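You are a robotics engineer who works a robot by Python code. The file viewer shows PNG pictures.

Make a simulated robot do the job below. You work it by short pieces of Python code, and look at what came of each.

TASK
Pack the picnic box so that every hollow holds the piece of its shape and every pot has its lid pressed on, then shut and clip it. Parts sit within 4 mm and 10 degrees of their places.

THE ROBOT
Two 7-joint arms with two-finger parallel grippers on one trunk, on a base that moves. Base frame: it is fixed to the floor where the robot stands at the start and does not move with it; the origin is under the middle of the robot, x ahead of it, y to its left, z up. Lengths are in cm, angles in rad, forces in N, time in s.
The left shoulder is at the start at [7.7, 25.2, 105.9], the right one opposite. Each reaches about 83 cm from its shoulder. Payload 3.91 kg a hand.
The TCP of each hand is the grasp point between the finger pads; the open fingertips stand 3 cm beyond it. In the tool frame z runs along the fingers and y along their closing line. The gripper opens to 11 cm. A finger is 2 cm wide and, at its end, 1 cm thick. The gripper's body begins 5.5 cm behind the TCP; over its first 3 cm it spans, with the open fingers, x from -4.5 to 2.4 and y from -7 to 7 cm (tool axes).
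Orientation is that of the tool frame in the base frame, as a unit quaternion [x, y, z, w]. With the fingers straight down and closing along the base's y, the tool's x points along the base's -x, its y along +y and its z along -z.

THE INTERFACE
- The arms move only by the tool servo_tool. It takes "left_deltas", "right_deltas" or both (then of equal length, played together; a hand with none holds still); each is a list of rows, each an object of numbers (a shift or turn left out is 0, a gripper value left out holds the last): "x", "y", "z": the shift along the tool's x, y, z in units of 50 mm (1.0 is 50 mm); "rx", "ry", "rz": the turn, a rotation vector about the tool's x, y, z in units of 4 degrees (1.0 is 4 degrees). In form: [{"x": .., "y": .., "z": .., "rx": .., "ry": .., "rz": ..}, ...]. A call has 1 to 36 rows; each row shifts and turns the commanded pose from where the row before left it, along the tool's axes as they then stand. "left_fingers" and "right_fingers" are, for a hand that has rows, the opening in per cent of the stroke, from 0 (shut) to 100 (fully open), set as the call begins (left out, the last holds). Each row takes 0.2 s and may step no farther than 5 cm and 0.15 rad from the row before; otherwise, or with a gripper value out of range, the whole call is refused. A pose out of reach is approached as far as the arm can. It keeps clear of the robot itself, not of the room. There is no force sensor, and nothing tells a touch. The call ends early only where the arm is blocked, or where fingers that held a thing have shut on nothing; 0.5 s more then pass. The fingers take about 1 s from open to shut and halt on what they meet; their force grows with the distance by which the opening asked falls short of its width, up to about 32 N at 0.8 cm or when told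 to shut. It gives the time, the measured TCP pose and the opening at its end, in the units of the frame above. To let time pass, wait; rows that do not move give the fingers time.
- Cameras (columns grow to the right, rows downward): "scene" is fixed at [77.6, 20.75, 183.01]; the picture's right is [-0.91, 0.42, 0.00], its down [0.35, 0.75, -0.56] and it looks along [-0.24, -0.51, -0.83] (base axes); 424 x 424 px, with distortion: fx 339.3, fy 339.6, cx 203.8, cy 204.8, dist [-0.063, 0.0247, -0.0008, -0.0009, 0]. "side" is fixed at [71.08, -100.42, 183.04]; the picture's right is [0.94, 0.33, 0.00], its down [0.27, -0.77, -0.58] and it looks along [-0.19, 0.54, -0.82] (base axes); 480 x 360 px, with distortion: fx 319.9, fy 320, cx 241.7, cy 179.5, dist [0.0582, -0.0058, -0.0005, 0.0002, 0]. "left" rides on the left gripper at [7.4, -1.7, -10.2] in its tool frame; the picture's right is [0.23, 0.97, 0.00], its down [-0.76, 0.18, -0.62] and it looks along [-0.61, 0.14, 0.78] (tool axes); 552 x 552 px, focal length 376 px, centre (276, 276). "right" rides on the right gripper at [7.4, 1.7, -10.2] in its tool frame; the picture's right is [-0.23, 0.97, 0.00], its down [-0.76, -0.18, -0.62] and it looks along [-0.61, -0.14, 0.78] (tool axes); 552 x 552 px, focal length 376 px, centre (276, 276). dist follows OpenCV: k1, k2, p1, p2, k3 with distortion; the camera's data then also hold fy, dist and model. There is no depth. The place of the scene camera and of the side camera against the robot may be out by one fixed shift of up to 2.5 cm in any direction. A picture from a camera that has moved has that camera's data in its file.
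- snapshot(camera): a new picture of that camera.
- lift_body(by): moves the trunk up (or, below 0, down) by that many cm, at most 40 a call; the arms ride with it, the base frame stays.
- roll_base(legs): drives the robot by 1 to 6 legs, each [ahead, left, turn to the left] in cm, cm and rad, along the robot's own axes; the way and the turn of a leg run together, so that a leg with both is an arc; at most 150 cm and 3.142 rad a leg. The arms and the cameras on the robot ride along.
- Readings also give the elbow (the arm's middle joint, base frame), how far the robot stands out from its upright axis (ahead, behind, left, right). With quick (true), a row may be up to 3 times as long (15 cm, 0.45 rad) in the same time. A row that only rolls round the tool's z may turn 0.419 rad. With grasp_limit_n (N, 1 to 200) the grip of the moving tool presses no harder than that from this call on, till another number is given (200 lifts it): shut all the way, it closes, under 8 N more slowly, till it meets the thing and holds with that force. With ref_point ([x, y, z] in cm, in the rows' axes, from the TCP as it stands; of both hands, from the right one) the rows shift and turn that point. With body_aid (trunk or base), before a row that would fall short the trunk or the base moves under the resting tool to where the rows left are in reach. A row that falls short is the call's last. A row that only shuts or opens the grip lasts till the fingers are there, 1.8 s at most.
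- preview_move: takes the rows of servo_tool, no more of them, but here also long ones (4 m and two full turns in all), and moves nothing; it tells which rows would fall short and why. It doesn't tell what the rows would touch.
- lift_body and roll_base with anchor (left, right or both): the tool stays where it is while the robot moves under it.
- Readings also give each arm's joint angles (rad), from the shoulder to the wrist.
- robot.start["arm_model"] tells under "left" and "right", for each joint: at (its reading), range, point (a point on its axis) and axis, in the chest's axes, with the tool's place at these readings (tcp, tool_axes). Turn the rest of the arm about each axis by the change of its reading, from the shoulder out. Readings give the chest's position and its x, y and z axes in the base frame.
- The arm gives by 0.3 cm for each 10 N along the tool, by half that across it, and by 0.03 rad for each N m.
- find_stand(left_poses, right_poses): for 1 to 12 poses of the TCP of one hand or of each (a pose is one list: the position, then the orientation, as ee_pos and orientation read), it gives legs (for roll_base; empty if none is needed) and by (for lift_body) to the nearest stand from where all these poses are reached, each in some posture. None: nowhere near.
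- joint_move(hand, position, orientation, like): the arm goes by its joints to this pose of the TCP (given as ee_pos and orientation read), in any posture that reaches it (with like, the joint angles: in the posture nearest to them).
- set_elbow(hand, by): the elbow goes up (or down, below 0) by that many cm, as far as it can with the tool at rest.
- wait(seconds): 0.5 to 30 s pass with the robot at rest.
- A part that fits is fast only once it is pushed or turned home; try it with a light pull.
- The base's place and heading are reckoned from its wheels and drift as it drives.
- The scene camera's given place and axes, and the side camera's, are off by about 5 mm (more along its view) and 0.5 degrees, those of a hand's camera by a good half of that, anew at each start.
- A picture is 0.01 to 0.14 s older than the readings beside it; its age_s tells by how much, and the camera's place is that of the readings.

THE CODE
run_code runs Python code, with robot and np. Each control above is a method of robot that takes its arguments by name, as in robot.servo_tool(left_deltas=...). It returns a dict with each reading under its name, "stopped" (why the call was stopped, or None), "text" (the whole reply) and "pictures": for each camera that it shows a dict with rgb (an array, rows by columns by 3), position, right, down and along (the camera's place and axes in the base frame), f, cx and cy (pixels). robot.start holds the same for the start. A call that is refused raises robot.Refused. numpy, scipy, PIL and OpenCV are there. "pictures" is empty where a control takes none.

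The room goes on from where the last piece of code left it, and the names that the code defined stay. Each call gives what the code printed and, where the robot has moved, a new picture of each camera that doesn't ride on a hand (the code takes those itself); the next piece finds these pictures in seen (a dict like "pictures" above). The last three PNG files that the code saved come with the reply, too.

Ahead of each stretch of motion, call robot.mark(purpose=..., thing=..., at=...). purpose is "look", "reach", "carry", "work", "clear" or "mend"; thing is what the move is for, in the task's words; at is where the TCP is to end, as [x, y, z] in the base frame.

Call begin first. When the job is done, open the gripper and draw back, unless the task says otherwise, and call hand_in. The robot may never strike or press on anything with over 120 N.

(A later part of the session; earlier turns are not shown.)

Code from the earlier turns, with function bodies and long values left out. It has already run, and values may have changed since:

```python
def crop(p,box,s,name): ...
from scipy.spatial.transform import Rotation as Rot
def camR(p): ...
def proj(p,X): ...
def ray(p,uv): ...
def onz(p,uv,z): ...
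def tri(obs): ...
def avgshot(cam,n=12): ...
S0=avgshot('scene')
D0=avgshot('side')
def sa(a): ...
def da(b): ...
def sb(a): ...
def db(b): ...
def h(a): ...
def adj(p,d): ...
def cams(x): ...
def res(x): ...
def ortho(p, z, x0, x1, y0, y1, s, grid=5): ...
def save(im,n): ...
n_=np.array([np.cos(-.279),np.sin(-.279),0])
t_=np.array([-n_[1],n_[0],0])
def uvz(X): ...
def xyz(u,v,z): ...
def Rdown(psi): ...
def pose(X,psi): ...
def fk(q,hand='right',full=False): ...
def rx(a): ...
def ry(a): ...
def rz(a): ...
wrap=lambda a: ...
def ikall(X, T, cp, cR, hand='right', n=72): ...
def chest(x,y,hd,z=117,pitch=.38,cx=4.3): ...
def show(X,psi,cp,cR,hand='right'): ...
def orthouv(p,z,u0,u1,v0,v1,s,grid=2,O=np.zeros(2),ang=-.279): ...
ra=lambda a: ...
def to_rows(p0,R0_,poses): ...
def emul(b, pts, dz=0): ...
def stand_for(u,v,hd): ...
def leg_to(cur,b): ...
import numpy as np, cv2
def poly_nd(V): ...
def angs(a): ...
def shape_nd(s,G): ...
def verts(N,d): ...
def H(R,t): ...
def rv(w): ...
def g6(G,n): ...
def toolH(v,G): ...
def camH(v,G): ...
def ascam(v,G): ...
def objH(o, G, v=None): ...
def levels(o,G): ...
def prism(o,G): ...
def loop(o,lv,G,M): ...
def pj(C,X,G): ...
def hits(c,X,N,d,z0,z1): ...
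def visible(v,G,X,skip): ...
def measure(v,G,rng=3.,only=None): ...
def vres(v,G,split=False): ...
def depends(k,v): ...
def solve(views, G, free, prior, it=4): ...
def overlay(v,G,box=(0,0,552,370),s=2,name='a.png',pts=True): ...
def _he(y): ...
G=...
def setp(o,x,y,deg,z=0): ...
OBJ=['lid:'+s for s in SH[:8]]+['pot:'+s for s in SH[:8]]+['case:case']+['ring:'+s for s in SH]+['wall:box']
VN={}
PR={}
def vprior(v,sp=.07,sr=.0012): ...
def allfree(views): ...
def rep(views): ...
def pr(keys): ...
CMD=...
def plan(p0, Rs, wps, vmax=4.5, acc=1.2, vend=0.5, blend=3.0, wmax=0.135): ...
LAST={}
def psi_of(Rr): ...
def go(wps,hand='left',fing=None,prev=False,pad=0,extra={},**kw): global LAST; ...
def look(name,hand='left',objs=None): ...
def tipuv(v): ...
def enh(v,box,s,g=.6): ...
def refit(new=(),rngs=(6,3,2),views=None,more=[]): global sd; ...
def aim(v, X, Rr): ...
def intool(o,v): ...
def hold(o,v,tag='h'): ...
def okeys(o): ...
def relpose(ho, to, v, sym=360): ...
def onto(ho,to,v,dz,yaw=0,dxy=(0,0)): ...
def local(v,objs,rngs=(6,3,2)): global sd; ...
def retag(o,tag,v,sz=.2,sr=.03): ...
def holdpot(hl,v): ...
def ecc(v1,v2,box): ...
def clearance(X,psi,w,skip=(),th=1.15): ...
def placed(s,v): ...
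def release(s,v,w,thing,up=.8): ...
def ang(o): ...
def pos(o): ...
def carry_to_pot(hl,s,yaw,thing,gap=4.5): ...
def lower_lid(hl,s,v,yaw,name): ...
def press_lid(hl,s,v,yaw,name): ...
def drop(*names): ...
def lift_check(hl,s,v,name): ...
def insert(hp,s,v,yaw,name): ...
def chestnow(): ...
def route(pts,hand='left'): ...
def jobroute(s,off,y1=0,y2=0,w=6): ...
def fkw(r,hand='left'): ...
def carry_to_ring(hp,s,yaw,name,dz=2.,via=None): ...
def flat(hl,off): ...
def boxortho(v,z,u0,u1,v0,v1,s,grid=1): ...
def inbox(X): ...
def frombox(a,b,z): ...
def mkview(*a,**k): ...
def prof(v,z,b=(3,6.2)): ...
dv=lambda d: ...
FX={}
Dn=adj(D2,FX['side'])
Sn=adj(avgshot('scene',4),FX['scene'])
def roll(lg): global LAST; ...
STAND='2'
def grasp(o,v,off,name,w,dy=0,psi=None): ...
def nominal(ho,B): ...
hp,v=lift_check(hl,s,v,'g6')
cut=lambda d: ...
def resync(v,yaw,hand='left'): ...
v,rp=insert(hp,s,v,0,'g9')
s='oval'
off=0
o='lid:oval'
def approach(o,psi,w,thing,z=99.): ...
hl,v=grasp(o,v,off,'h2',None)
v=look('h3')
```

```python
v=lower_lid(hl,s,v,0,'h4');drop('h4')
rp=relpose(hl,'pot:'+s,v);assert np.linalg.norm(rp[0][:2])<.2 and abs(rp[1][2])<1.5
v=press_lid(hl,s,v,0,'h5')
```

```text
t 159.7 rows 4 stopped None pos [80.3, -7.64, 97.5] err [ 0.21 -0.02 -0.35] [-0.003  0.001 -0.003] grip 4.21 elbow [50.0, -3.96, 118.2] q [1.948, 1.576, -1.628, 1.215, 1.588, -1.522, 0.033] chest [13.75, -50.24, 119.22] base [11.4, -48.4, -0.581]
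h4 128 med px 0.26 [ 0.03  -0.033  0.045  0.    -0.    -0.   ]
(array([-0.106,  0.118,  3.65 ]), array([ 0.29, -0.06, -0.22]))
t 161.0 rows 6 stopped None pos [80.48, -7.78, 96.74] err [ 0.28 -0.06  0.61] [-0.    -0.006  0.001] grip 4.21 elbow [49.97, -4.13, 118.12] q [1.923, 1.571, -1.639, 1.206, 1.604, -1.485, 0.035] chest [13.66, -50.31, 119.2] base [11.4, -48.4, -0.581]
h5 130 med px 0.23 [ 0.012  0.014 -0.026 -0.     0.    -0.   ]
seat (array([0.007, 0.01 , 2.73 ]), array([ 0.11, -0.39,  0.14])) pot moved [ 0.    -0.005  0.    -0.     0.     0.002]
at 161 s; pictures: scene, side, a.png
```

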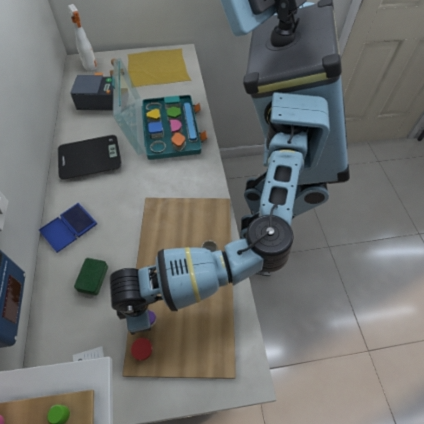

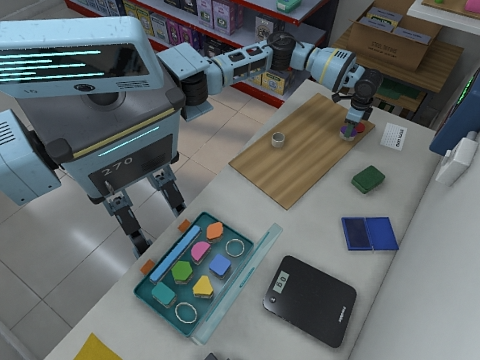

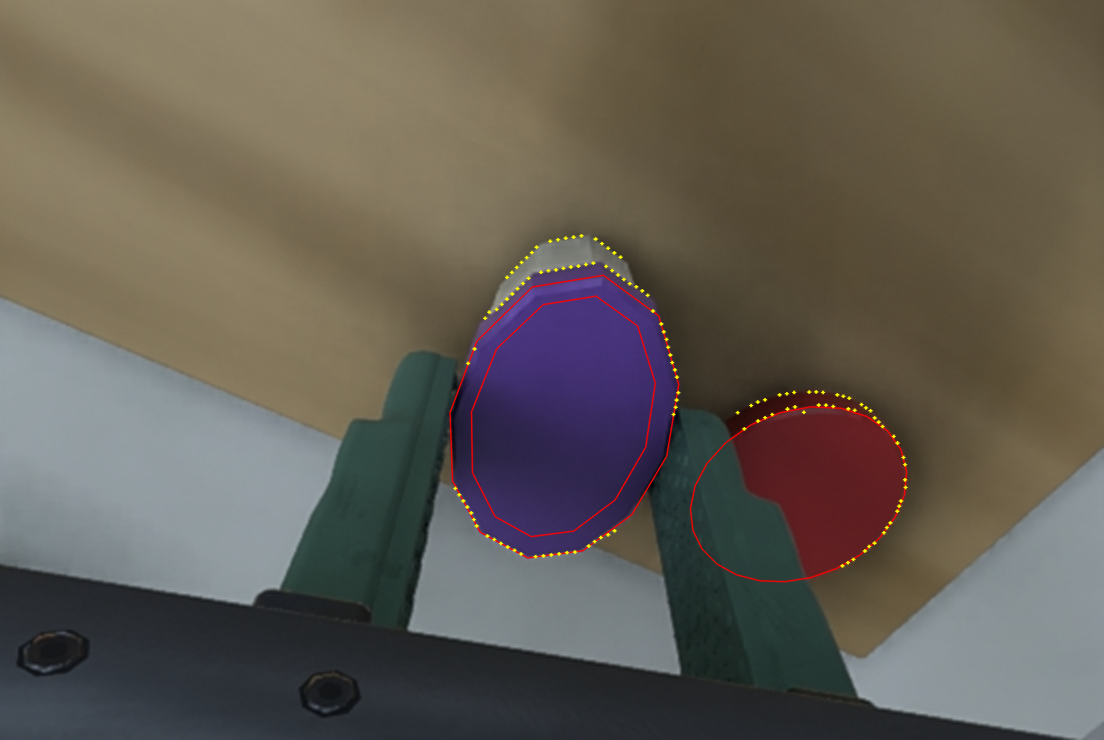

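```python
hp,v=lift_check(hl,s,v,'h6')
v=carry_to_ring(hp,s,0,'h7',via=-1.3*n_+37*t_)
```

```text
t 162.1 rows 4 stopped None pos [80.71, -7.67, 98.2] err [ 0.51  0.05 -0.33] [-0.001  0.004  0.001] grip 4.21 elbow [50.02, -4.19, 118.36] q [1.943, 1.567, -1.599, 1.199, 1.585, -1.548, 0.031] chest [13.91, -50.21, 119.05] base [11.4, -48.4, -0.581]
pot bottom edge px [(17, np.float64(0.31))]
h6 135 med px 0.27 [ 0.016 -0.018  0.044  0.    -0.    -0.   ]
[-0.178 -0.002 -0.166  0.001 -0.006  0.006] [-0.186 -0.026 -2.901  0.     0.     0.009]
psi -15.938894390655182 [(1.03, 'lid:tri:p'), (1.38, 'pot:tri:p')]
t 167.8 rows 26 stopped None pos [50.17, -86.38, 99.17] err [0.19 0.02 0.07] [0.001 0.006 0.003] grip 4.21 elbow [50.87, -55.63, 119.53] q [1.988, -0.192, -1.658, 0.922, 1.665, -1.52, 1.415] chest [13.88, -50.2, 119.1] base [11.4, -48.4, -0.581]
h1 97 med px 0.43 [ 0.008 -0.084  0.145 -0.     0.     0.   ]
h3 148 med px 0.27 [ 0.02  -0.003 -0.029 -0.     0.     0.   ]
h6 135 med px 0.25 [ 0.017 -0.024  0.046  0.    -0.    -0.   ]
h7 458 med px 0.28 [-0.051  0.1   -0.154  0.     0.     0.001]
zb 90.822(0.024), zf 91.078(0.029), fy 0.052(0.007), hlid 0.798(0.005), hpot 3.335(0.007), olid 0.313(0.002)
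he [-0.159 -0.168 -0.115 -0.002 -0.001 -0.002]
(array([-0.092,  0.116,  2.107]), array([0.06, 0.25, 0.01]))
at 168 s; pictures: scene, side, b.png, a.png
```

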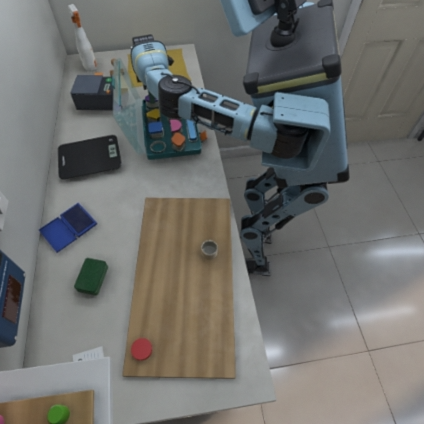

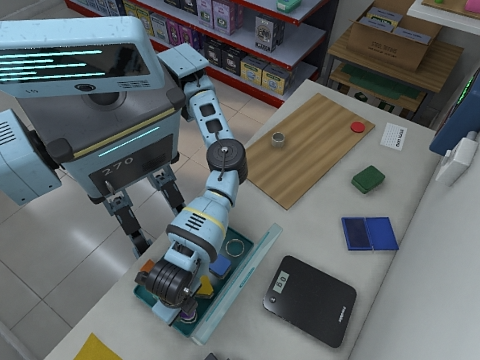

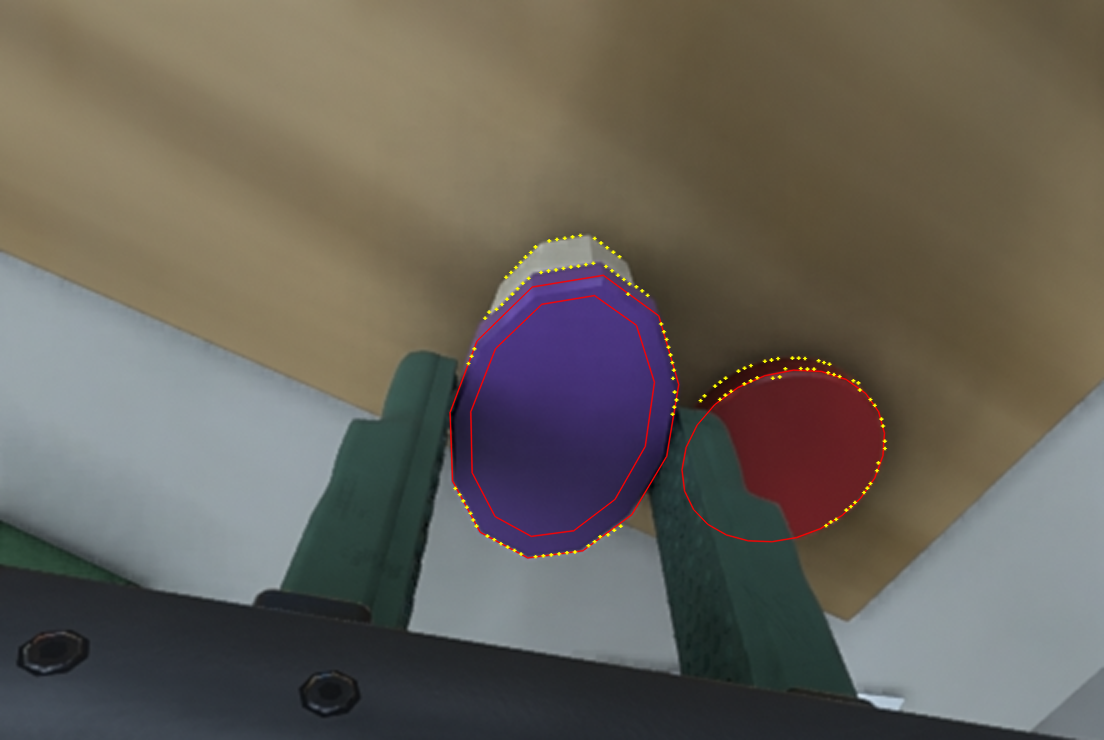

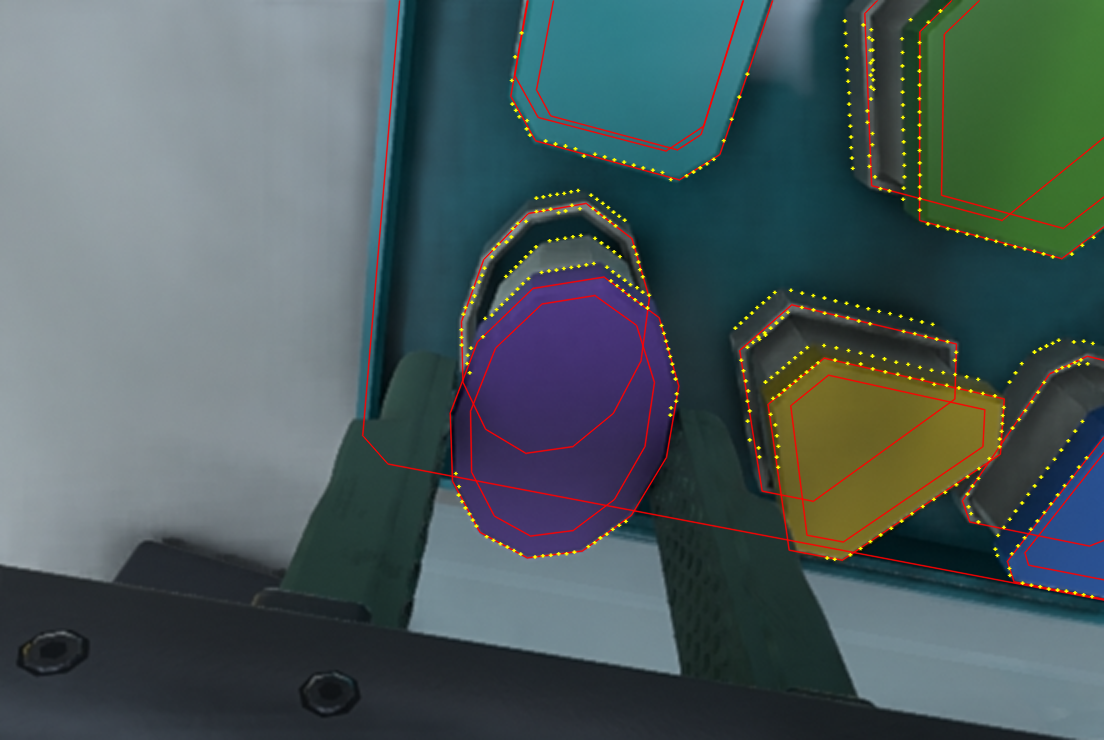

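```python
drop('h6')
v,rp=insert(hp,s,v,0,'h8')
G['ring:round.rz']=-G['box.rz']
jobroute('round',-15.5,w=6.2)
print('shelf',tri([(Sn,(110,357)),(Dn,(408,8))]))
crop(Dn,(380,0,480,100),6,'b.png')
```

```text
t 169.3 rows 6 stopped None pos [50.17, -86.48, 97.14] err [0.12 0.03 0.55] [-0.003  0.003 -0.001] grip 4.21 elbow [51.04, -55.54, 118.44] q [1.951, -0.194, -1.672, 0.913, 1.635, -1.489, 1.408] chest [13.73, -50.17, 119.08] base [11.4, -48.4, -0.581]
h8 420 med px 0.32 [ 0.043  0.077 -0.125 -0.     0.001  0.002]
in hollow (array([0.04 , 0.003, 0.074]), array([-0.29, -0.05, -0.12]))
lid:round -16 [(63.11, 'lid:diamond:p'), (63.47, 'pot:diamond:p')] [(45, [0.76, -0.46]), (60, [0.76, -0.4]), (60, [0.76, -0.4]), (85, [0.76, -0.36])]
pot:round -16 [(36.8, 'lid:diamond:p'), (37.13, 'pot:diamond:p')] [(45, [2.38, 0.61]), (60, [2.38, 0.64]), (85, [2.38, 0.63])]
ring:round -16 [(0.65, 'lid:square:p'), (0.96, 'pot:square:p')] [(45, [1.82, 1.46]), (60, [1.82, 1.55]), (85, [1.82, 1.6])]
every row is in reach
shelf (array([ 84.281,   7.638, 132.09 ]), [array([ 1.9, -0.6]), array([ 1., -0.])])
at 169 s; pictures: scene, side, a.png, b.png
```

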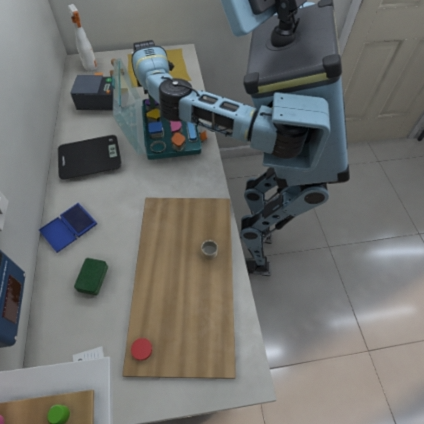

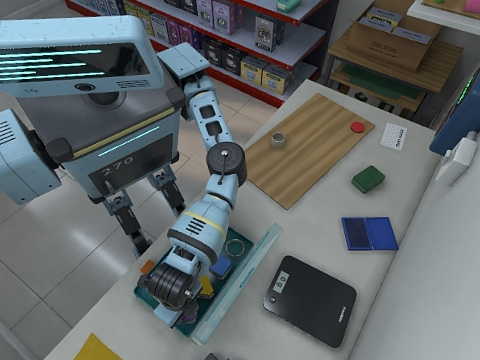

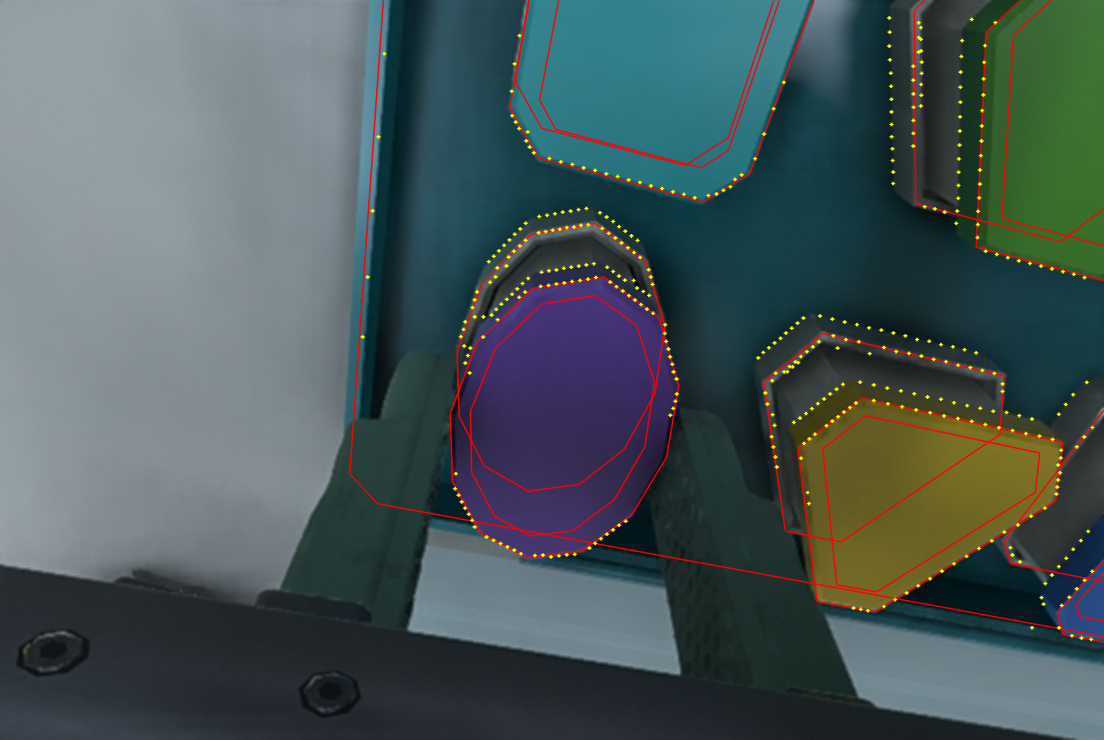

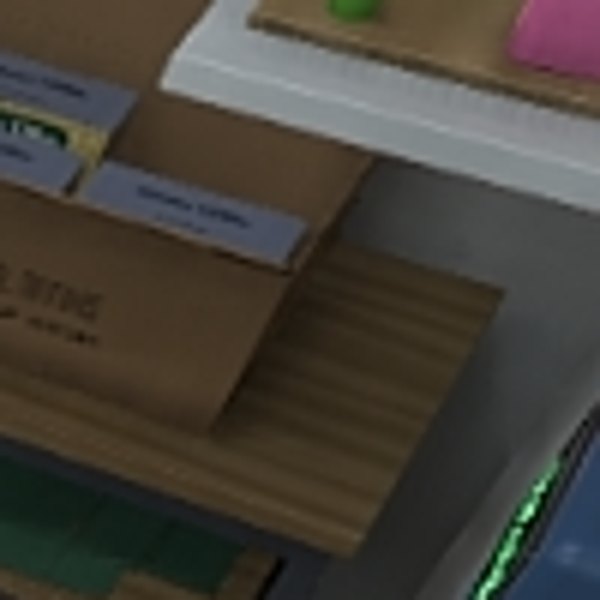

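```python
release('oval',v,5.1,'oval pot with its lid',up=.5)
s='round';o='lid:round';off=-15.5
approach(o,off,6.6,'round lid',z=98.5)
v=look('i1');refit([v]);overlay(v,G);print(intool(o,v))
```

```text
t 170.2 rows 2 stopped None pos [50.31, -86.54, 97.2] err [ 0.26 -0.03  0.11] [-0.003  0.003 -0.001] grip 5.14 elbow [51.04, -55.54, 118.44] q [1.953, -0.192, -1.669, 0.915, 1.634, -1.491, 1.41] chest [13.75, -50.24, 119.25] base [11.4, -48.4, -0.581]
clearance [(25.97, 'pot:round'), (62.75, 'lid:diamond:p')]
t 175.7 rows 26 stopped None pos [83.27, -1.43, 98.21] err [ 0.03  0.12 -0.29] [-0.004  0.001 -0.   ] grip 5.14 elbow [52.79, -6.6, 118.33] q [2.014, 1.456, -1.703, 0.805, 1.625, -1.527, -0.34] chest [13.73, -50.22, 119.24] base [11.4, -48.4, -0.581]
h1 95 med px 0.43 [ 0.004 -0.097  0.176 -0.     0.     0.   ]
h3 150 med px 0.30 [ 0.02  -0.001 -0.022  0.     0.     0.   ]
h7 461 med px 0.25 [-0.042  0.106 -0.161  0.    -0.     0.   ]
i1 85 med px 0.34 [ 0.006 -0.034 -0.026 -0.     0.    -0.   ]
zb 90.827(0.024), zf 91.092(0.029), fy 0.053(0.007), hlid 0.798(0.005), hpot 3.333(0.007), olid 0.314(0.002)
he [-0.155 -0.169 -0.118 -0.002 -0.001 -0.002]
(array([ 0.159, -0.02 , -4.429]), array([ 0.165,  0.027, 15.442]))
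at 176 s; pictures: scene, side, a.png
```

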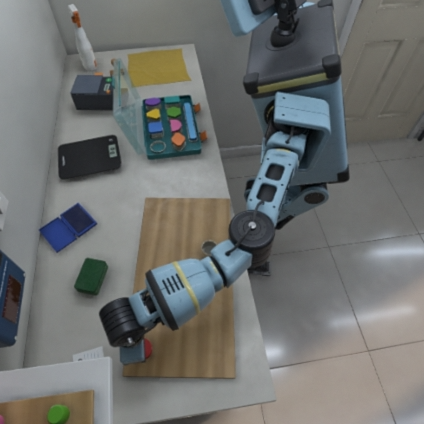

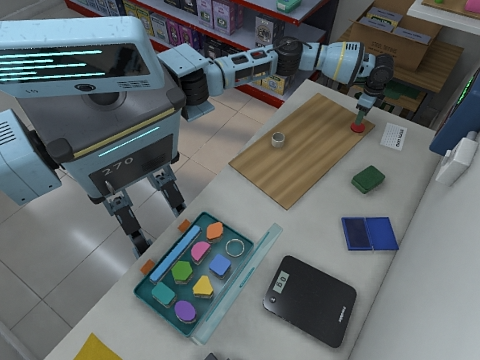

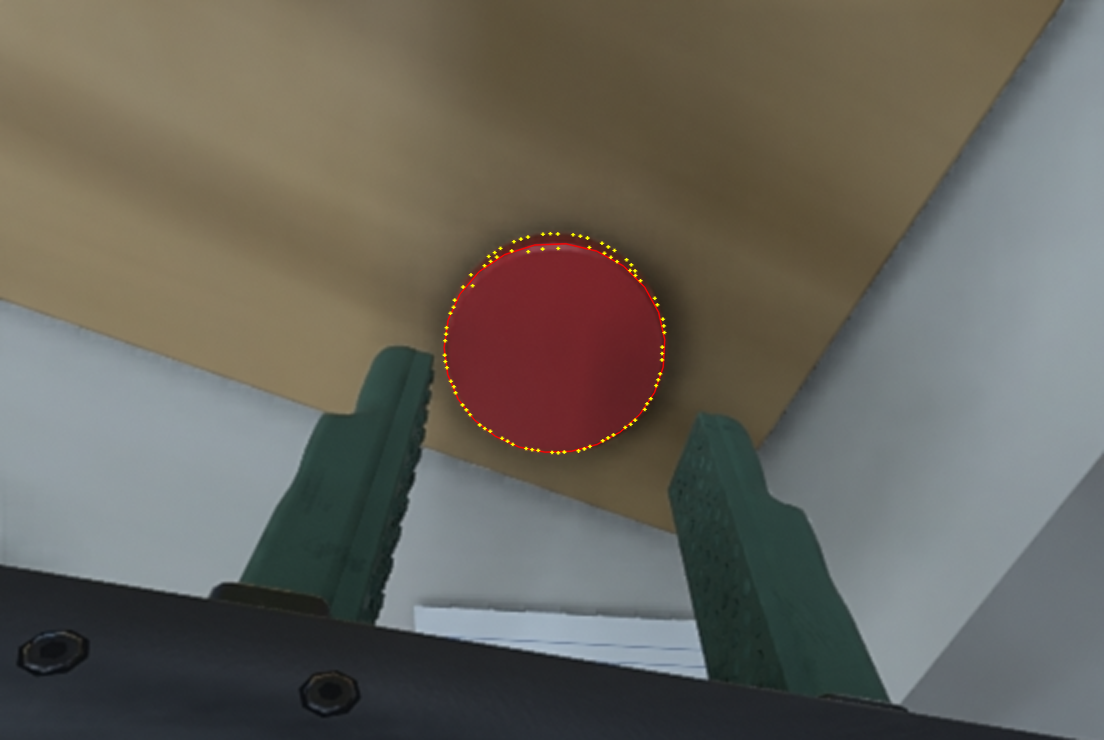

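```python
hl,v=grasp(o,v,off,'i2',6.6);PR[hl+'.y']=(.01,.015)
assert 5.0<LAST['left_grip_width']<5.5
tg=nominal(hl,objH('pot:'+s,G)@H(np.eye(3),[0,0,G['hpot']+4.5]))
robot.mark(purpose='carry',thing='round lid',at=[float(tg[0][0]),float(tg[0][1]),96.7]);c,Rc=CMD['left']
go([(np.r_[c[:2],98.5],Rc),tg])
v=look('i3');refit([v]);overlay(v,G,name='b.png');print(g6(G,hl),relpose(hl,'pot:'+s,v))
```

```text
t 177.0 rows 5 stopped None pos [83.69, -1.48, 94.19] err [ 0.31  0.15 -0.13] [-0.007  0.001  0.003] grip 6.62 elbow [53.66, -7.55, 117.78] q [1.885, 1.419, -1.726, 0.752, 1.726, -1.415, -0.367] chest [13.74, -50.23, 119.24] base [11.4, -48.4, -0.581]
i2 90 med px 0.30 [-0.031 -0.131 -0.039  0.     0.    -0.   ]
lid in tool [-0.202 -0.001 -0.315] [ 0.182  0.026 15.381]
t 177.9 rows 1 stopped None pos [83.69, -1.48, 94.17] err [ 0.31  0.15 -0.15] [-0.007  0.001  0.003] grip 5.16 elbow [53.66, -7.55, 117.78] q [1.883, 1.419, -1.726, 0.752, 1.728, -1.415, -0.367] chest [13.74, -50.23, 119.24] base [11.4, -48.4, -0.581]
t 181.0 rows 13 stopped None pos [56.68, -19.45, 101.88] err [ 0.36  0.03 -0.17] [ 0.001  0.004 -0.   ] grip 5.16 elbow [35.64, 2.46, 116.31] q [2.101, 2.058, -1.56, 2.374, 1.627, -1.723, 0.634] chest [13.87, -50.18, 118.91] base [11.4, -48.4, -0.581]
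h3 149 med px 0.28 [ 0.017 -0.002 -0.024 -0.     0.     0.   ]
h7 459 med px 0.23 [-0.041  0.102 -0.159  0.     0.     0.   ]
i1 87 med px 0.36 [ 0.003 -0.04  -0.011 -0.     0.    -0.   ]
i3 113 med px 0.22 [ 0.004  0.03   0.007 -0.    -0.    -0.   ]
zb 90.818(0.023), zf 91.084(0.029), fy 0.051(0.007), hlid 0.797(0.005), hpot 3.334(0.007), olid 0.314(0.002)
he [-0.158 -0.167 -0.112 -0.002 -0.001 -0.002]
[-0.222 -0.005 -0.295  0.002 -0.003  0.268] (array([0.139, 0.12 , 7.822]), array([ 0.16,  0.05, -0.02]))
at 181 s; pictures: scene, side, b.png
```

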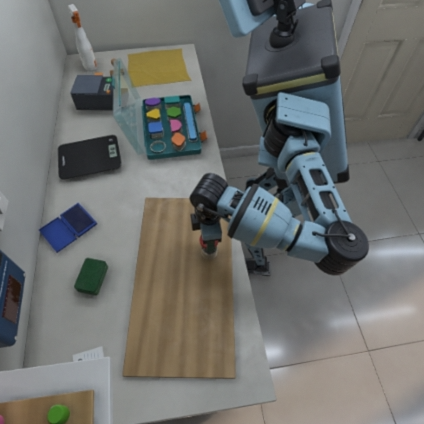

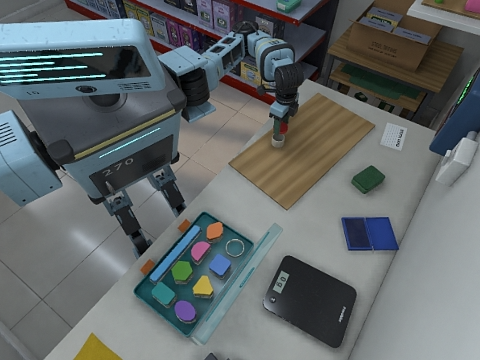

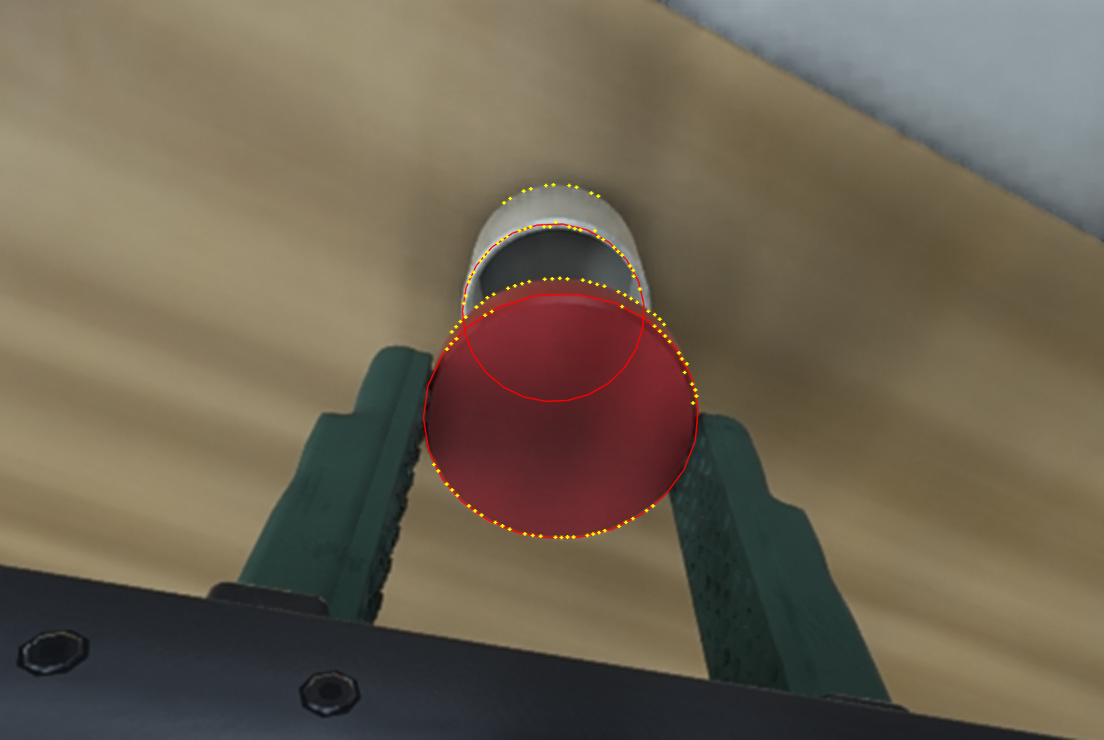

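```python
v=lower_lid(hl,s,v,0,'i4');drop('i4')
rp=relpose(hl,'pot:'+s,v);assert np.linalg.norm(rp[0][:2])<.2
v=press_lid(hl,s,v,0,'i5')
```

```text
t 182.0 rows 4 stopped None pos [56.37, -19.67, 97.83] err [ 0.2  -0.08 -0.14] [ 0.001  0.003 -0.001] grip 5.16 elbow [35.07, 2.57, 115.96] q [2.093, 2.075, -1.721, 2.386, 1.508, -1.606, 0.63] chest [13.83, -50.24, 119.28] base [11.4, -48.4, -0.581]
i4 87 med px 0.23 [ 0.066  0.041  0.005  0.    -0.    -0.   ]
(array([-0.132, -0.062,  3.866]), array([ 0.01, -0.08,  0.04]))
t 183.4 rows 7 stopped None pos [56.51, -19.47, 96.8] err [0.2  0.06 0.77] [ 0.007 -0.003  0.002] grip 5.16 elbow [35.33, 2.88, 116.08] q [2.07, 2.068, -1.751, 2.377, 1.475, -1.564, 0.628] chest [13.7, -50.25, 119.2] base [11.4, -48.4, -0.581]
i5 86 med px 0.26 [-0.003 -0.005 -0.013 -0.    -0.     0.   ]
seat (array([0.013, 0.007, 2.683]), array([ 0.28, -0.4 ,  0.11])) pot moved [ 0.025  0.043  0.    -0.     0.     0.   ]
at 183 s; pictures: scene, side, a.png
```

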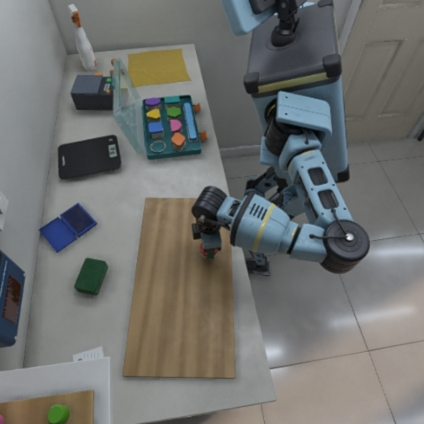

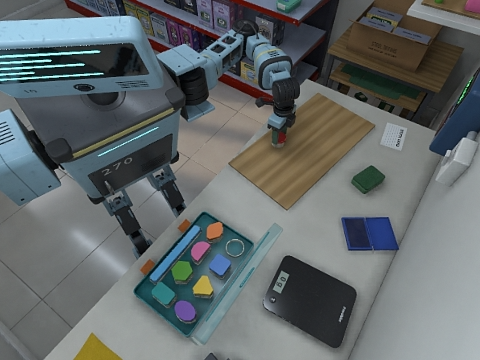

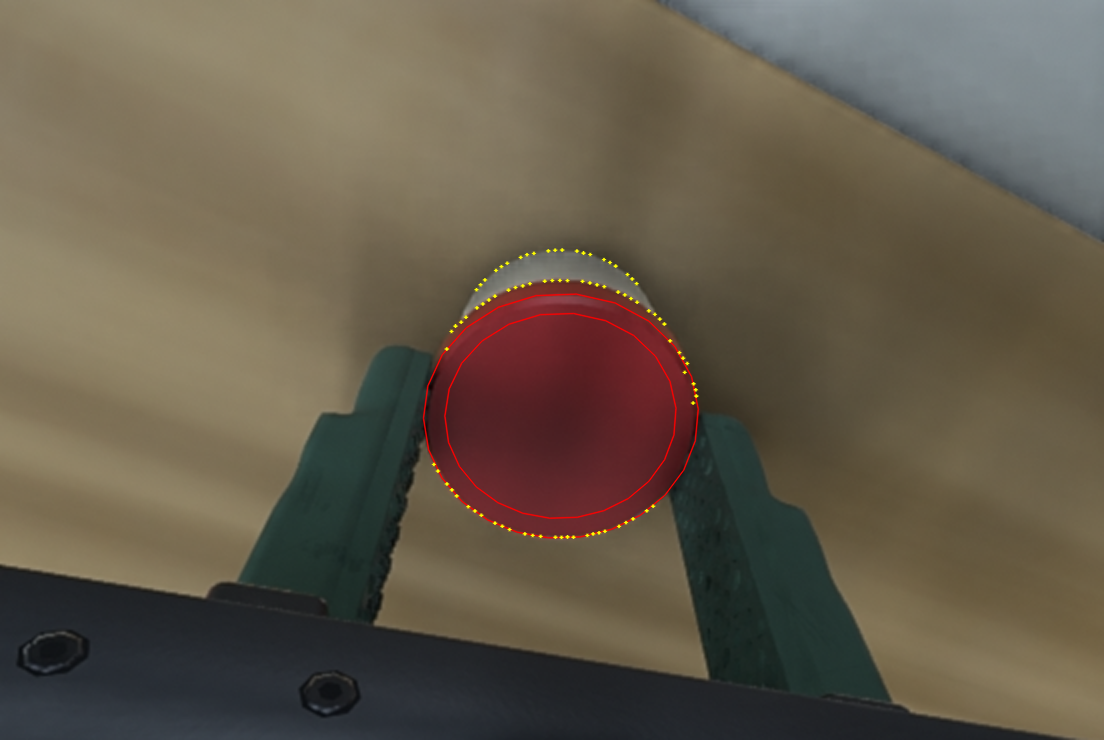

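```python
hp,v=lift_check(hl,s,v,'i6')
v=carry_to_ring(hp,s,0,'i7')
```

```text
t 184.7 rows 4 stopped None pos [56.61, -19.52, 98.48] err [0.3  0.01 0.05] [-0.001  0.002  0.   ] grip 5.16 elbow [34.93, 2.34, 115.97] q [2.098, 2.073, -1.705, 2.382, 1.522, -1.62, 0.627] chest [13.82, -50.18, 119.13] base [11.4, -48.4, -0.581]
pot bottom edge px [(21, np.float64(0.34))]
i6 90 med px 0.29 [ 0.  0.  0.  0. -0.  0.]
[-0.222 -0.005 -0.295  0.002 -0.003  0.268] [-0.235 -0.03  -3.028 -0.     0.     0.268]
psi -15.372023420168377 [(0.69, 'lid:square:p'), (0.99, 'pot:square:p')]
t 188.4 rows 17 stopped None pos [56.2, -65.06, 99.21] err [0.26 0.05 0.02] [-0.002  0.002 -0.001] grip 5.16 elbow [62.37, -34.76, 119.75] q [1.997, 0.534, -1.635, 1.822, 1.602, -1.518, 1.599] chest [13.83, -50.2, 119.12] base [11.4, -48.4, -0.581]
i1 87 med px 0.37 [-0.004 -0.036 -0.014 -0.     0.    -0.   ]
i3 113 med px 0.29 [ 0.003  0.035  0.007 -0.    -0.    -0.   ]
i6 92 med px 0.27 [ 0.  0.  0. -0. -0. -0.]
i7 360 med px 0.25 [ 0.004 -0.014 -0.081  0.     0.001 -0.002]
zb 90.811(0.023), zf 91.083(0.027), fy 0.049(0.007), hlid 0.797(0.005), hpot 3.336(0.007), olid 0.314(0.002)
he [-0.164 -0.165 -0.107 -0.002 -0.001 -0.002]
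(array([-0.011,  0.029,  2.069]), array([-0.06,  0.2 , -0.11]))
at 188 s; pictures: scene, side, b.png, a.png
```

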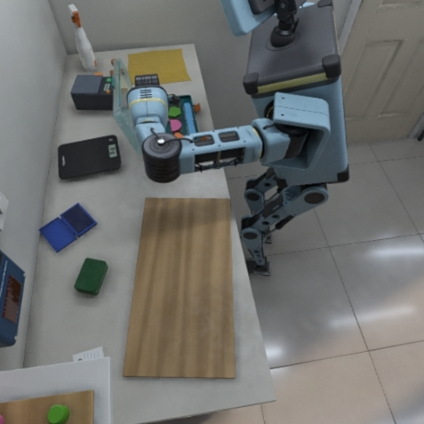

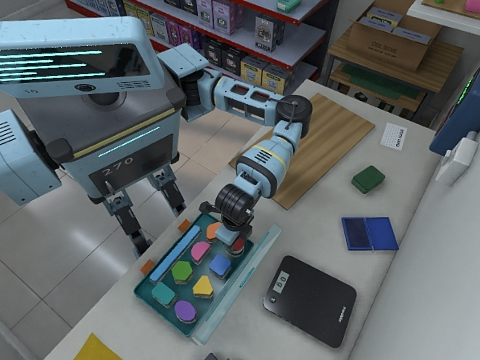

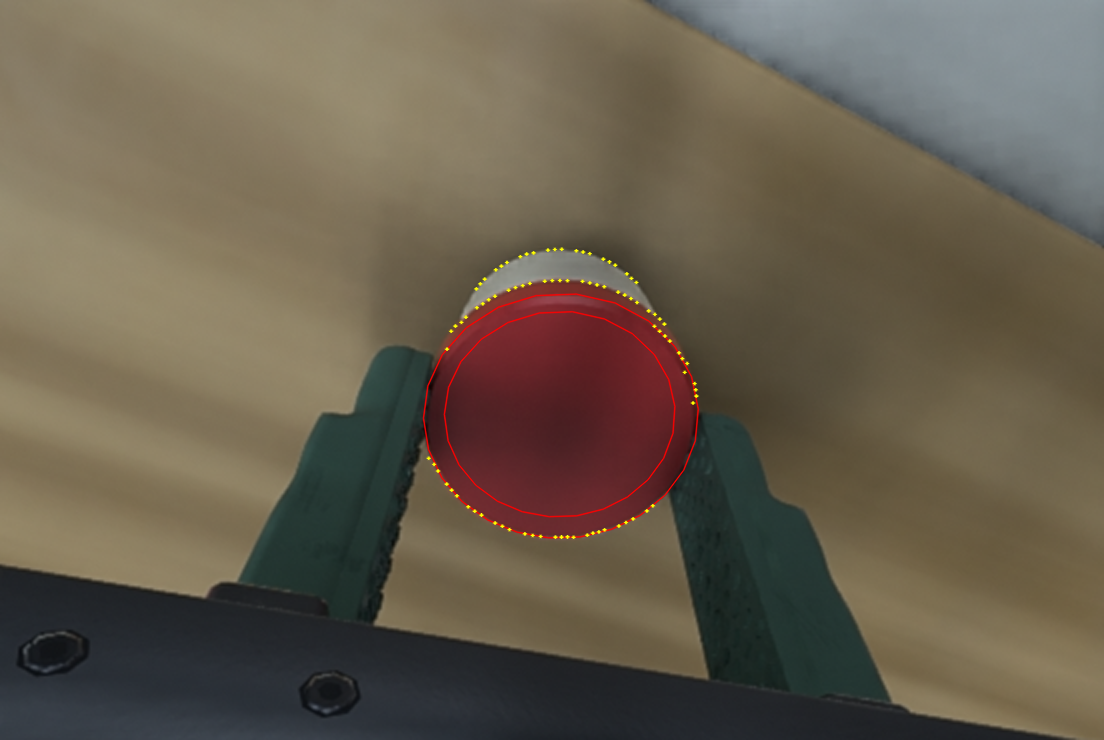

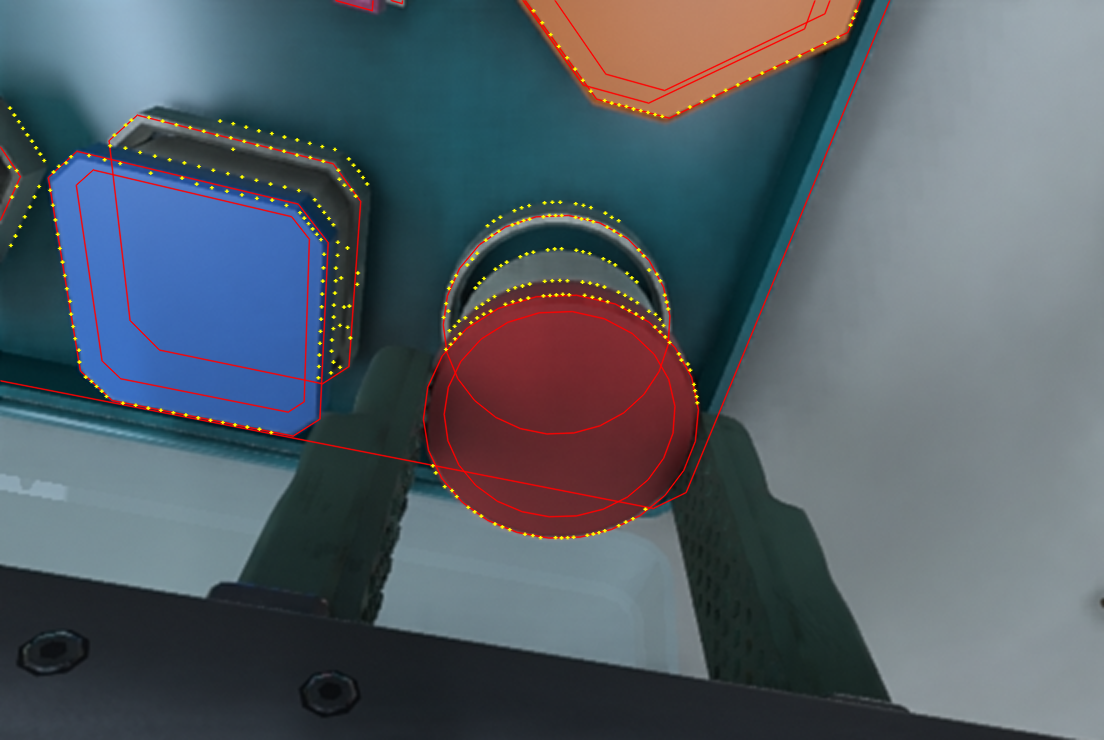

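```python
drop('i6')
v,rp=insert(hp,s,v,0,'i8')
S0n=adj(S0,FX['scene']);D0n=adj(D0,FX['side'])
for nm,a,b in [('strip R',(157,90),(517,728)),('strip L',(161,445),(893,192)),('tab R',(108,205),(722,522)),('tab L',(110,305),(805,408)),('top outer L',(105,515),(978,178)),('top rim L',(165,500),(932,137))]:
    X,e=tri([(S0n,sb(a)),(D0n,db(b))]);print(nm,inbox(X),e)
def camv(n): return ascam(VN[n],G)
# left clip: outer tip corners, hook corners, hinge lug
for nm,obs in [('clip tip +v',[('L2',(910,133)),('R0',(455/3,340+126/3)),('c7',(848,614))]),('clip tip -v',[('L2',(828,138)),('R0',(247/3,340+120/3)),('c7',(913,506))]),('hook -v',[('L2',(827,150)),('R0',(243/3,340+152/3)),('c7',(903,507))]),('lug -v tip',[('L2',(810,172)),('R0',(290/3,340+186/3)),('e7',(1078,322)),('f4',(437,38))]),('hinge R end',[('L2',(531,536)),('e7',(42,503)),('g7',(143,310))])]:
    X,e=tri([(camv(n),h(u)) for n,u in obs]);print(nm,inbox(X),e)
for o_ in OBJ:
    if o_.endswith(':p'):
        s_=o_.split(':')[1];sym={'round':1e-3,'square':90,'hex':60,'tri':120,'half':360}.get(s_,180);print(o_,relpose(o_,'ring:'+s_,v,sym))
print(uvz(frombox(0,0,0)),np.degrees(G['box.rz']))
```

```text
t 189.8 rows 6 stopped None pos [56.01, -65.15, 97.32] err [ 0.08 -0.01  0.6 ] [-0.005  0.002 -0.002] grip 5.16 elbow [62.25, -34.94, 119.0] q [1.972, 0.529, -1.67, 1.817, 1.571, -1.478, 1.6] chest [13.72, -50.22, 119.17] base [11.4, -48.4, -0.581]
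i8 320 med px 0.22 [ 0.018 -0.023 -0.113  0.     0.002 -0.002]
in hollow (array([-0.056, -0.039,  0.146]), array([-0.17,  0.01, -0.09]))
strip R [ 15.167 -12.036 112.835] [array([ 0., -0.]), array([0., 0.])]
strip L [ 15.167  11.822 112.76 ] [array([ 0.2, -0.1]), array([0.3, 0.1])]
tab R [ 17.087  -2.801 113.627] [array([ 0.1, -0. ]), array([0.2, 0.1])]
tab L [ 17.14    2.591 112.671] [array([ 0.3, -0.1]), array([0.4, 0.2])]
top outer L [ 17.492  14.66  112.023] [array([ 0.3, -0.1]), array([0.3, 0.1])]
top rim L [ 15.106  14.87  112.592] [array([ 0.2, -0.1]), array([0.2, 0.1])]
clip tip +v [-12.678   9.96   92.362] [array([ 0.2, -0.2]), array([0.5, 0.6]), array([ 1.1, -0.6])]
clip tip -v [-12.665   5.967  92.172] [array([-0.5,  0.8]), array([ 0.3, -0.4]), array([0.8, 0.6])]
hook -v [-12.179   5.885  92.503] [array([-0.6,  1. ]), array([ 0.4, -0.5]), array([0.9, 0.7])]
lug -v tip [-10.787   5.572  91.031] [array([-1.,  2.]), array([-0.1, -1.2]), array([1.5, 0.7]), array([-0.9, -1.5])]
hinge R end [ 10.204 -11.044  92.993] [array([0.5, 0.2]), array([-0.3, -0.6]), array([-0.6, -0.8])]
lid:square:p (array([ 0.099, -0.032,  2.804]), array([ 0.15, -0.16,  0.07]))
pot:square:p (array([ 0.008, -0.004,  0.113]), array([-0.  ,  0.  ,  0.04]))
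lid:diamond:p (array([-0.023,  0.079,  2.73 ]), array([-0.02,  0.16,  0.6 ]))
pot:diamond:p (array([-0.008,  0.035,  0.061]), array([-0.  ,  0.  ,  0.01]))
lid:half:p (array([ 0.081, -0.006,  2.854]), array([ 0.11, -0.06,  0.03]))
pot:half:p (array([0.004, 0.005, 0.096]), array([ 0.  , -0.  ,  0.12]))
lid:rect:p (array([ 0.073, -0.036,  2.817]), array([ 0.08, -0.08, -0.73]))
pot:rect:p (array([ 0.044, -0.034,  0.065]), array([-0.  ,  0.  , -0.22]))
lid:hex:p (array([0.115, 0.009, 2.764]), array([-0.08, -0.05, -0.33]))
pot:hex:p (array([0.049, 0.071, 0.017]), array([-0.  ,  0.  , -0.37]))
case:case:p (array([ 0.001, -0.041,  0.027]), array([-0.  ,  0.  , -0.13]))
lid:tri:p (array([0.071, 0.025, 2.839]), array([ 0.03, -0.16,  0.11]))
pot:tri:p (array([0.137, 0.16 , 0.052]), array([-0.01,  0.01,  0.23]))
lid:oval:p (array([0.086, 0.037, 2.785]), array([-0.  ,  0.  , -0.28]))
pot:oval:p (array([ 0.051, -0.002,  0.057]), array([-0.  ,  0.  , -0.12]))
[ 66.149 -58.143   0.   ] -15.431351578353592
at 190 s; pictures: scene, side, a.png
```

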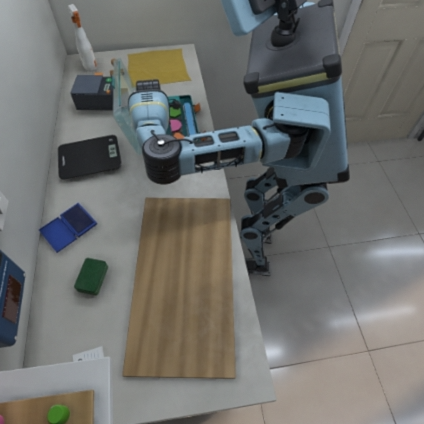

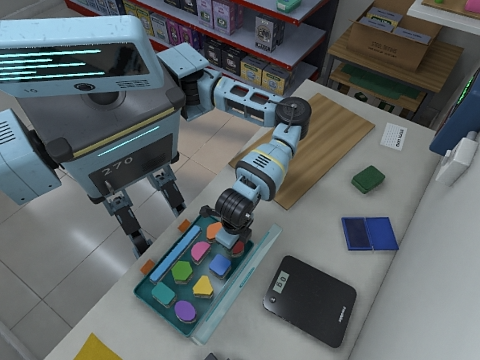

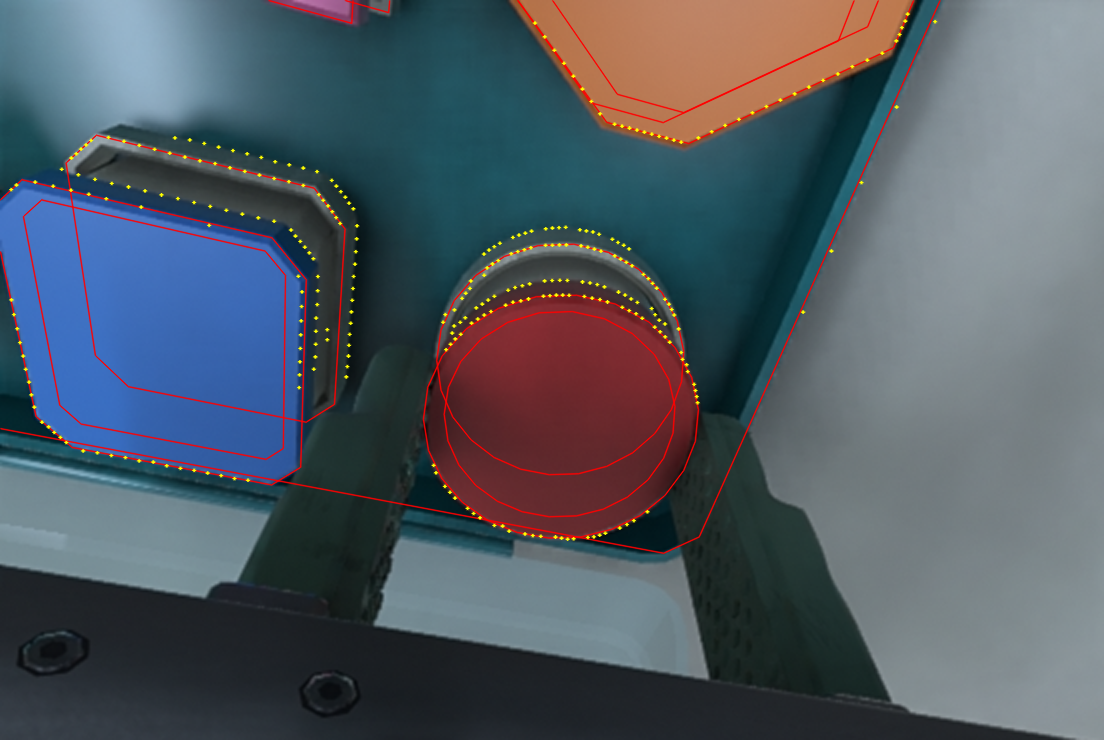

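```python
HG=np.array([10.3,0,92.75]);RB=rz(G['box.rz']);bh=np.array([0,1.,0])
def rm(th): t=np.radians(th);return np.array([-np.cos(t),0,np.sin(t)]),np.array([np.sin(t),0,np.cos(t)])
def fork(th,phi,w,din,sx=1,gap=0,rho=17.):
    r_,m_=rm(th);z=-np.cos(np.radians(phi))*bh-np.sin(np.radians(phi))*np.array([0,0,1.])
    x=r_-z*(r_@z);x*=sx/np.linalg.norm(x);y=np.cross(z,x);up=y*np.sign(y@m_)
    Cp=HG+rho*r_-.1*m_+15.45*bh
    return frombox(*(Cp+up*(w/2-gap)+z*(din-3))),Rot.from_matrix(RB@np.c_[x,y,z])
def boxpts(x0,x1,y0,y1,z0,z1,d=.4):
    g=np.array(np.meshgrid(*[np.linspace(a,b,int((b-a)/d)+2) for a,b in((x0,x1),(y0,y1),(z0,z1))])).reshape(3,-1).T
    return g[(np.isclose(g,[x0,y0,z0])|np.isclose(g,[x1,y1,z1])).any(1)]
def gparts(w):
    f=np.r_[boxpts(-1,1,w/2,w/2+1.1,.8,3,.2),boxpts(-1,1,w/2,w/2+1.7,-5.5,.8,.2)]
    return {'f+':f,'f-':f*[1,-1,1],'body':np.r_[boxpts(-2.8,2.4,-7,7,-13,-5.5),boxpts(-5.3,-2.4,-2.8,2.8,-12,-5.5),boxpts(2,10.5,-4.5,1,-14,-8),boxpts(-5,5,-5,5,-24,-13,.8)]}
def sdbox(q,lo,hi):
    d=np.maximum(np.array(lo)-q,q-np.array(hi));return np.linalg.norm(np.maximum(d,0),axis=1)+np.minimum(d.max(1),0)
def clr(ps,w,th):
    r_,m_=rm(th);out={}
    for k,g in gparts(w).items():
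        q=inbox(ps[1].apply(g)+ps[0]);c=np.c_[(q-HG)@r_,q[:,1],(q-HG)@m_]
        base=np.minimum.reduce([sdbox(q,[-9.85,15.2,90],[9.85,15.5,92.62]),sdbox(q,[-4.4,-14.5,90],[9,14.5,94.75]),sdbox(q,[-9.85,-15.5,90],[9.85,10.2,93.1]),q[:,2]-90.8])
        out[k]=(float(sdbox(c,[.45,-15.45,-.1],[20.4,15.45,2.4]).min().round(1)),float(base.min().round(1)))
    return out
def qs(ps,sw=(88,)):
    return [(k[1].round(2).tolist(),int(k[2][2])) for k in ikall(ps[0],ps[1].as_matrix(),*chestnow(),'left',np.array(sw)) if k[1][5]<0 and k[1][0]>0]
for sx in(1,-1):
    for th,phi,din in[(103.6,55,3),(80,55,3),(60,50,2.7),(40,42,2.2),(20,35,1.8),(6.5,30,1.5)]:
        ps=fork(th,phi,4.6,din,sx);print(sx,th,inbox(ps[0]).round(1),clr(ps,4.6,th),qs(ps))
for b_ in(7.9,-7.9):
    for p_ in(-15.4,164.6): print(b_,p_,qs((frombox(-14,b_,93.8),Rdown(p_))))
```

```text
1 103.6 [ 16.3  16.2 108.8] {'f+': (-0.8, 12.4), 'f-': (2.2, 14.0), 'body': (2.8, 18.4)} [([2.12, 0.89, -1.64, 1.68, 1.99, -1.08, 3.0], 122)]
1 80 [  9.4  14.9 109.9] {'f+': (0.0, 11.5), 'f-': (1.3, 12.8), 'body': (2.4, 18.3)} [([2.17, 0.94, -1.64, 1.94, 1.9, -1.04, 2.54], 123)]
1 60 [  3.4  14.5 108.6] {'f+': (0.0, 9.7), 'f-': (0.1, 12.1), 'body': (2.6, 16.3)} [([2.14, 1.02, -1.64, 2.18, 1.79, -0.9, 2.28], 122)]
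1 40 [ -1.6  14.7 105.6] {'f+': (0.0, 6.3), 'f-': (-0.1, 9.9), 'body': (3.6, 12.9)} [([2.01, 1.13, -1.65, 2.39, 1.57, -0.7, 2.13], 119)]
1 20 [ -5.1  15.2 101. ] {'f+': (0.0, 1.7), 'f-': (0.3, 6.1), 'body': (4.7, 7.2)} [([1.75, 1.2, -1.64, 2.49, 1.24, -0.52, 1.97], 115)]
1 6.5 [-6.4 15.6 97.3] {'f+': (0.0, 0.4), 'f-': (0.7, 3.0), 'body': (5.6, 3.0)} [([1.48, 1.23, -1.56, 2.49, 1.06, -0.39, 1.75], 112)]
-1 103.6 [ 16.3  16.2 108.8] {'f+': (2.2, 14.0), 'f-': (-0.8, 12.4), 'body': (2.8, 18.8)} [([2.12, 0.89, -1.64, 1.68, 1.99, -1.08, -0.14], 122)]
-1 80 [  9.4  14.9 109.9] {'f+': (1.3, 12.8), 'f-': (0.0, 11.5), 'body': (2.4, 18.5)} [([2.17, 0.94, -1.64, 1.94, 1.9, -1.04, -0.6], 123)]
-1 60 [  3.4  14.5 108.6] {'f+': (0.1, 12.1), 'f-': (0.0, 9.7), 'body': (2.6, 16.3)} [([2.14, 1.02, -1.64, 2.18, 1.79, -0.9, -0.86], 122)]
-1 40 [ -1.6  14.7 105.6] {'f+': (-0.1, 9.9), 'f-': (0.0, 6.3), 'body': (3.6, 12.9)} [([2.01, 1.13, -1.65, 2.39, 1.57, -0.7, -1.01], 119)]
-1 20 [ -5.1  15.2 101. ] {'f+': (0.3, 6.1), 'f-': (0.0, 1.7), 'body': (4.7, 7.3)} [([1.75, 1.2, -1.64, 2.49, 1.24, -0.52, -1.18], 115)]
-1 6.5 [-6.4 15.6 97.3] {'f+': (0.7, 3.0), 'f-': (0.0, 0.4), 'body': (5.6, 3.0)} [([1.48, 1.23, -1.56, 2.49, 1.06, -0.39, -1.39], 112)]
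7.9 -15.4 [([1.89, 0.27, -1.72, 2.22, 1.43, -1.48, 2.28], 116)]
7.9 164.6 [([1.89, 0.27, -1.72, 2.22, 1.43, -1.48, -0.86], 116)]
-7.9 -15.4 [([1.89, -0.15, -1.69, 1.63, 1.5, -1.47, 2.1], 116)]
-7.9 164.6 [([1.89, -0.15, -1.69, 1.63, 1.5, -1.47, -1.04], 116)]
at 190 s; pictures: none, as the robot has not moved
```

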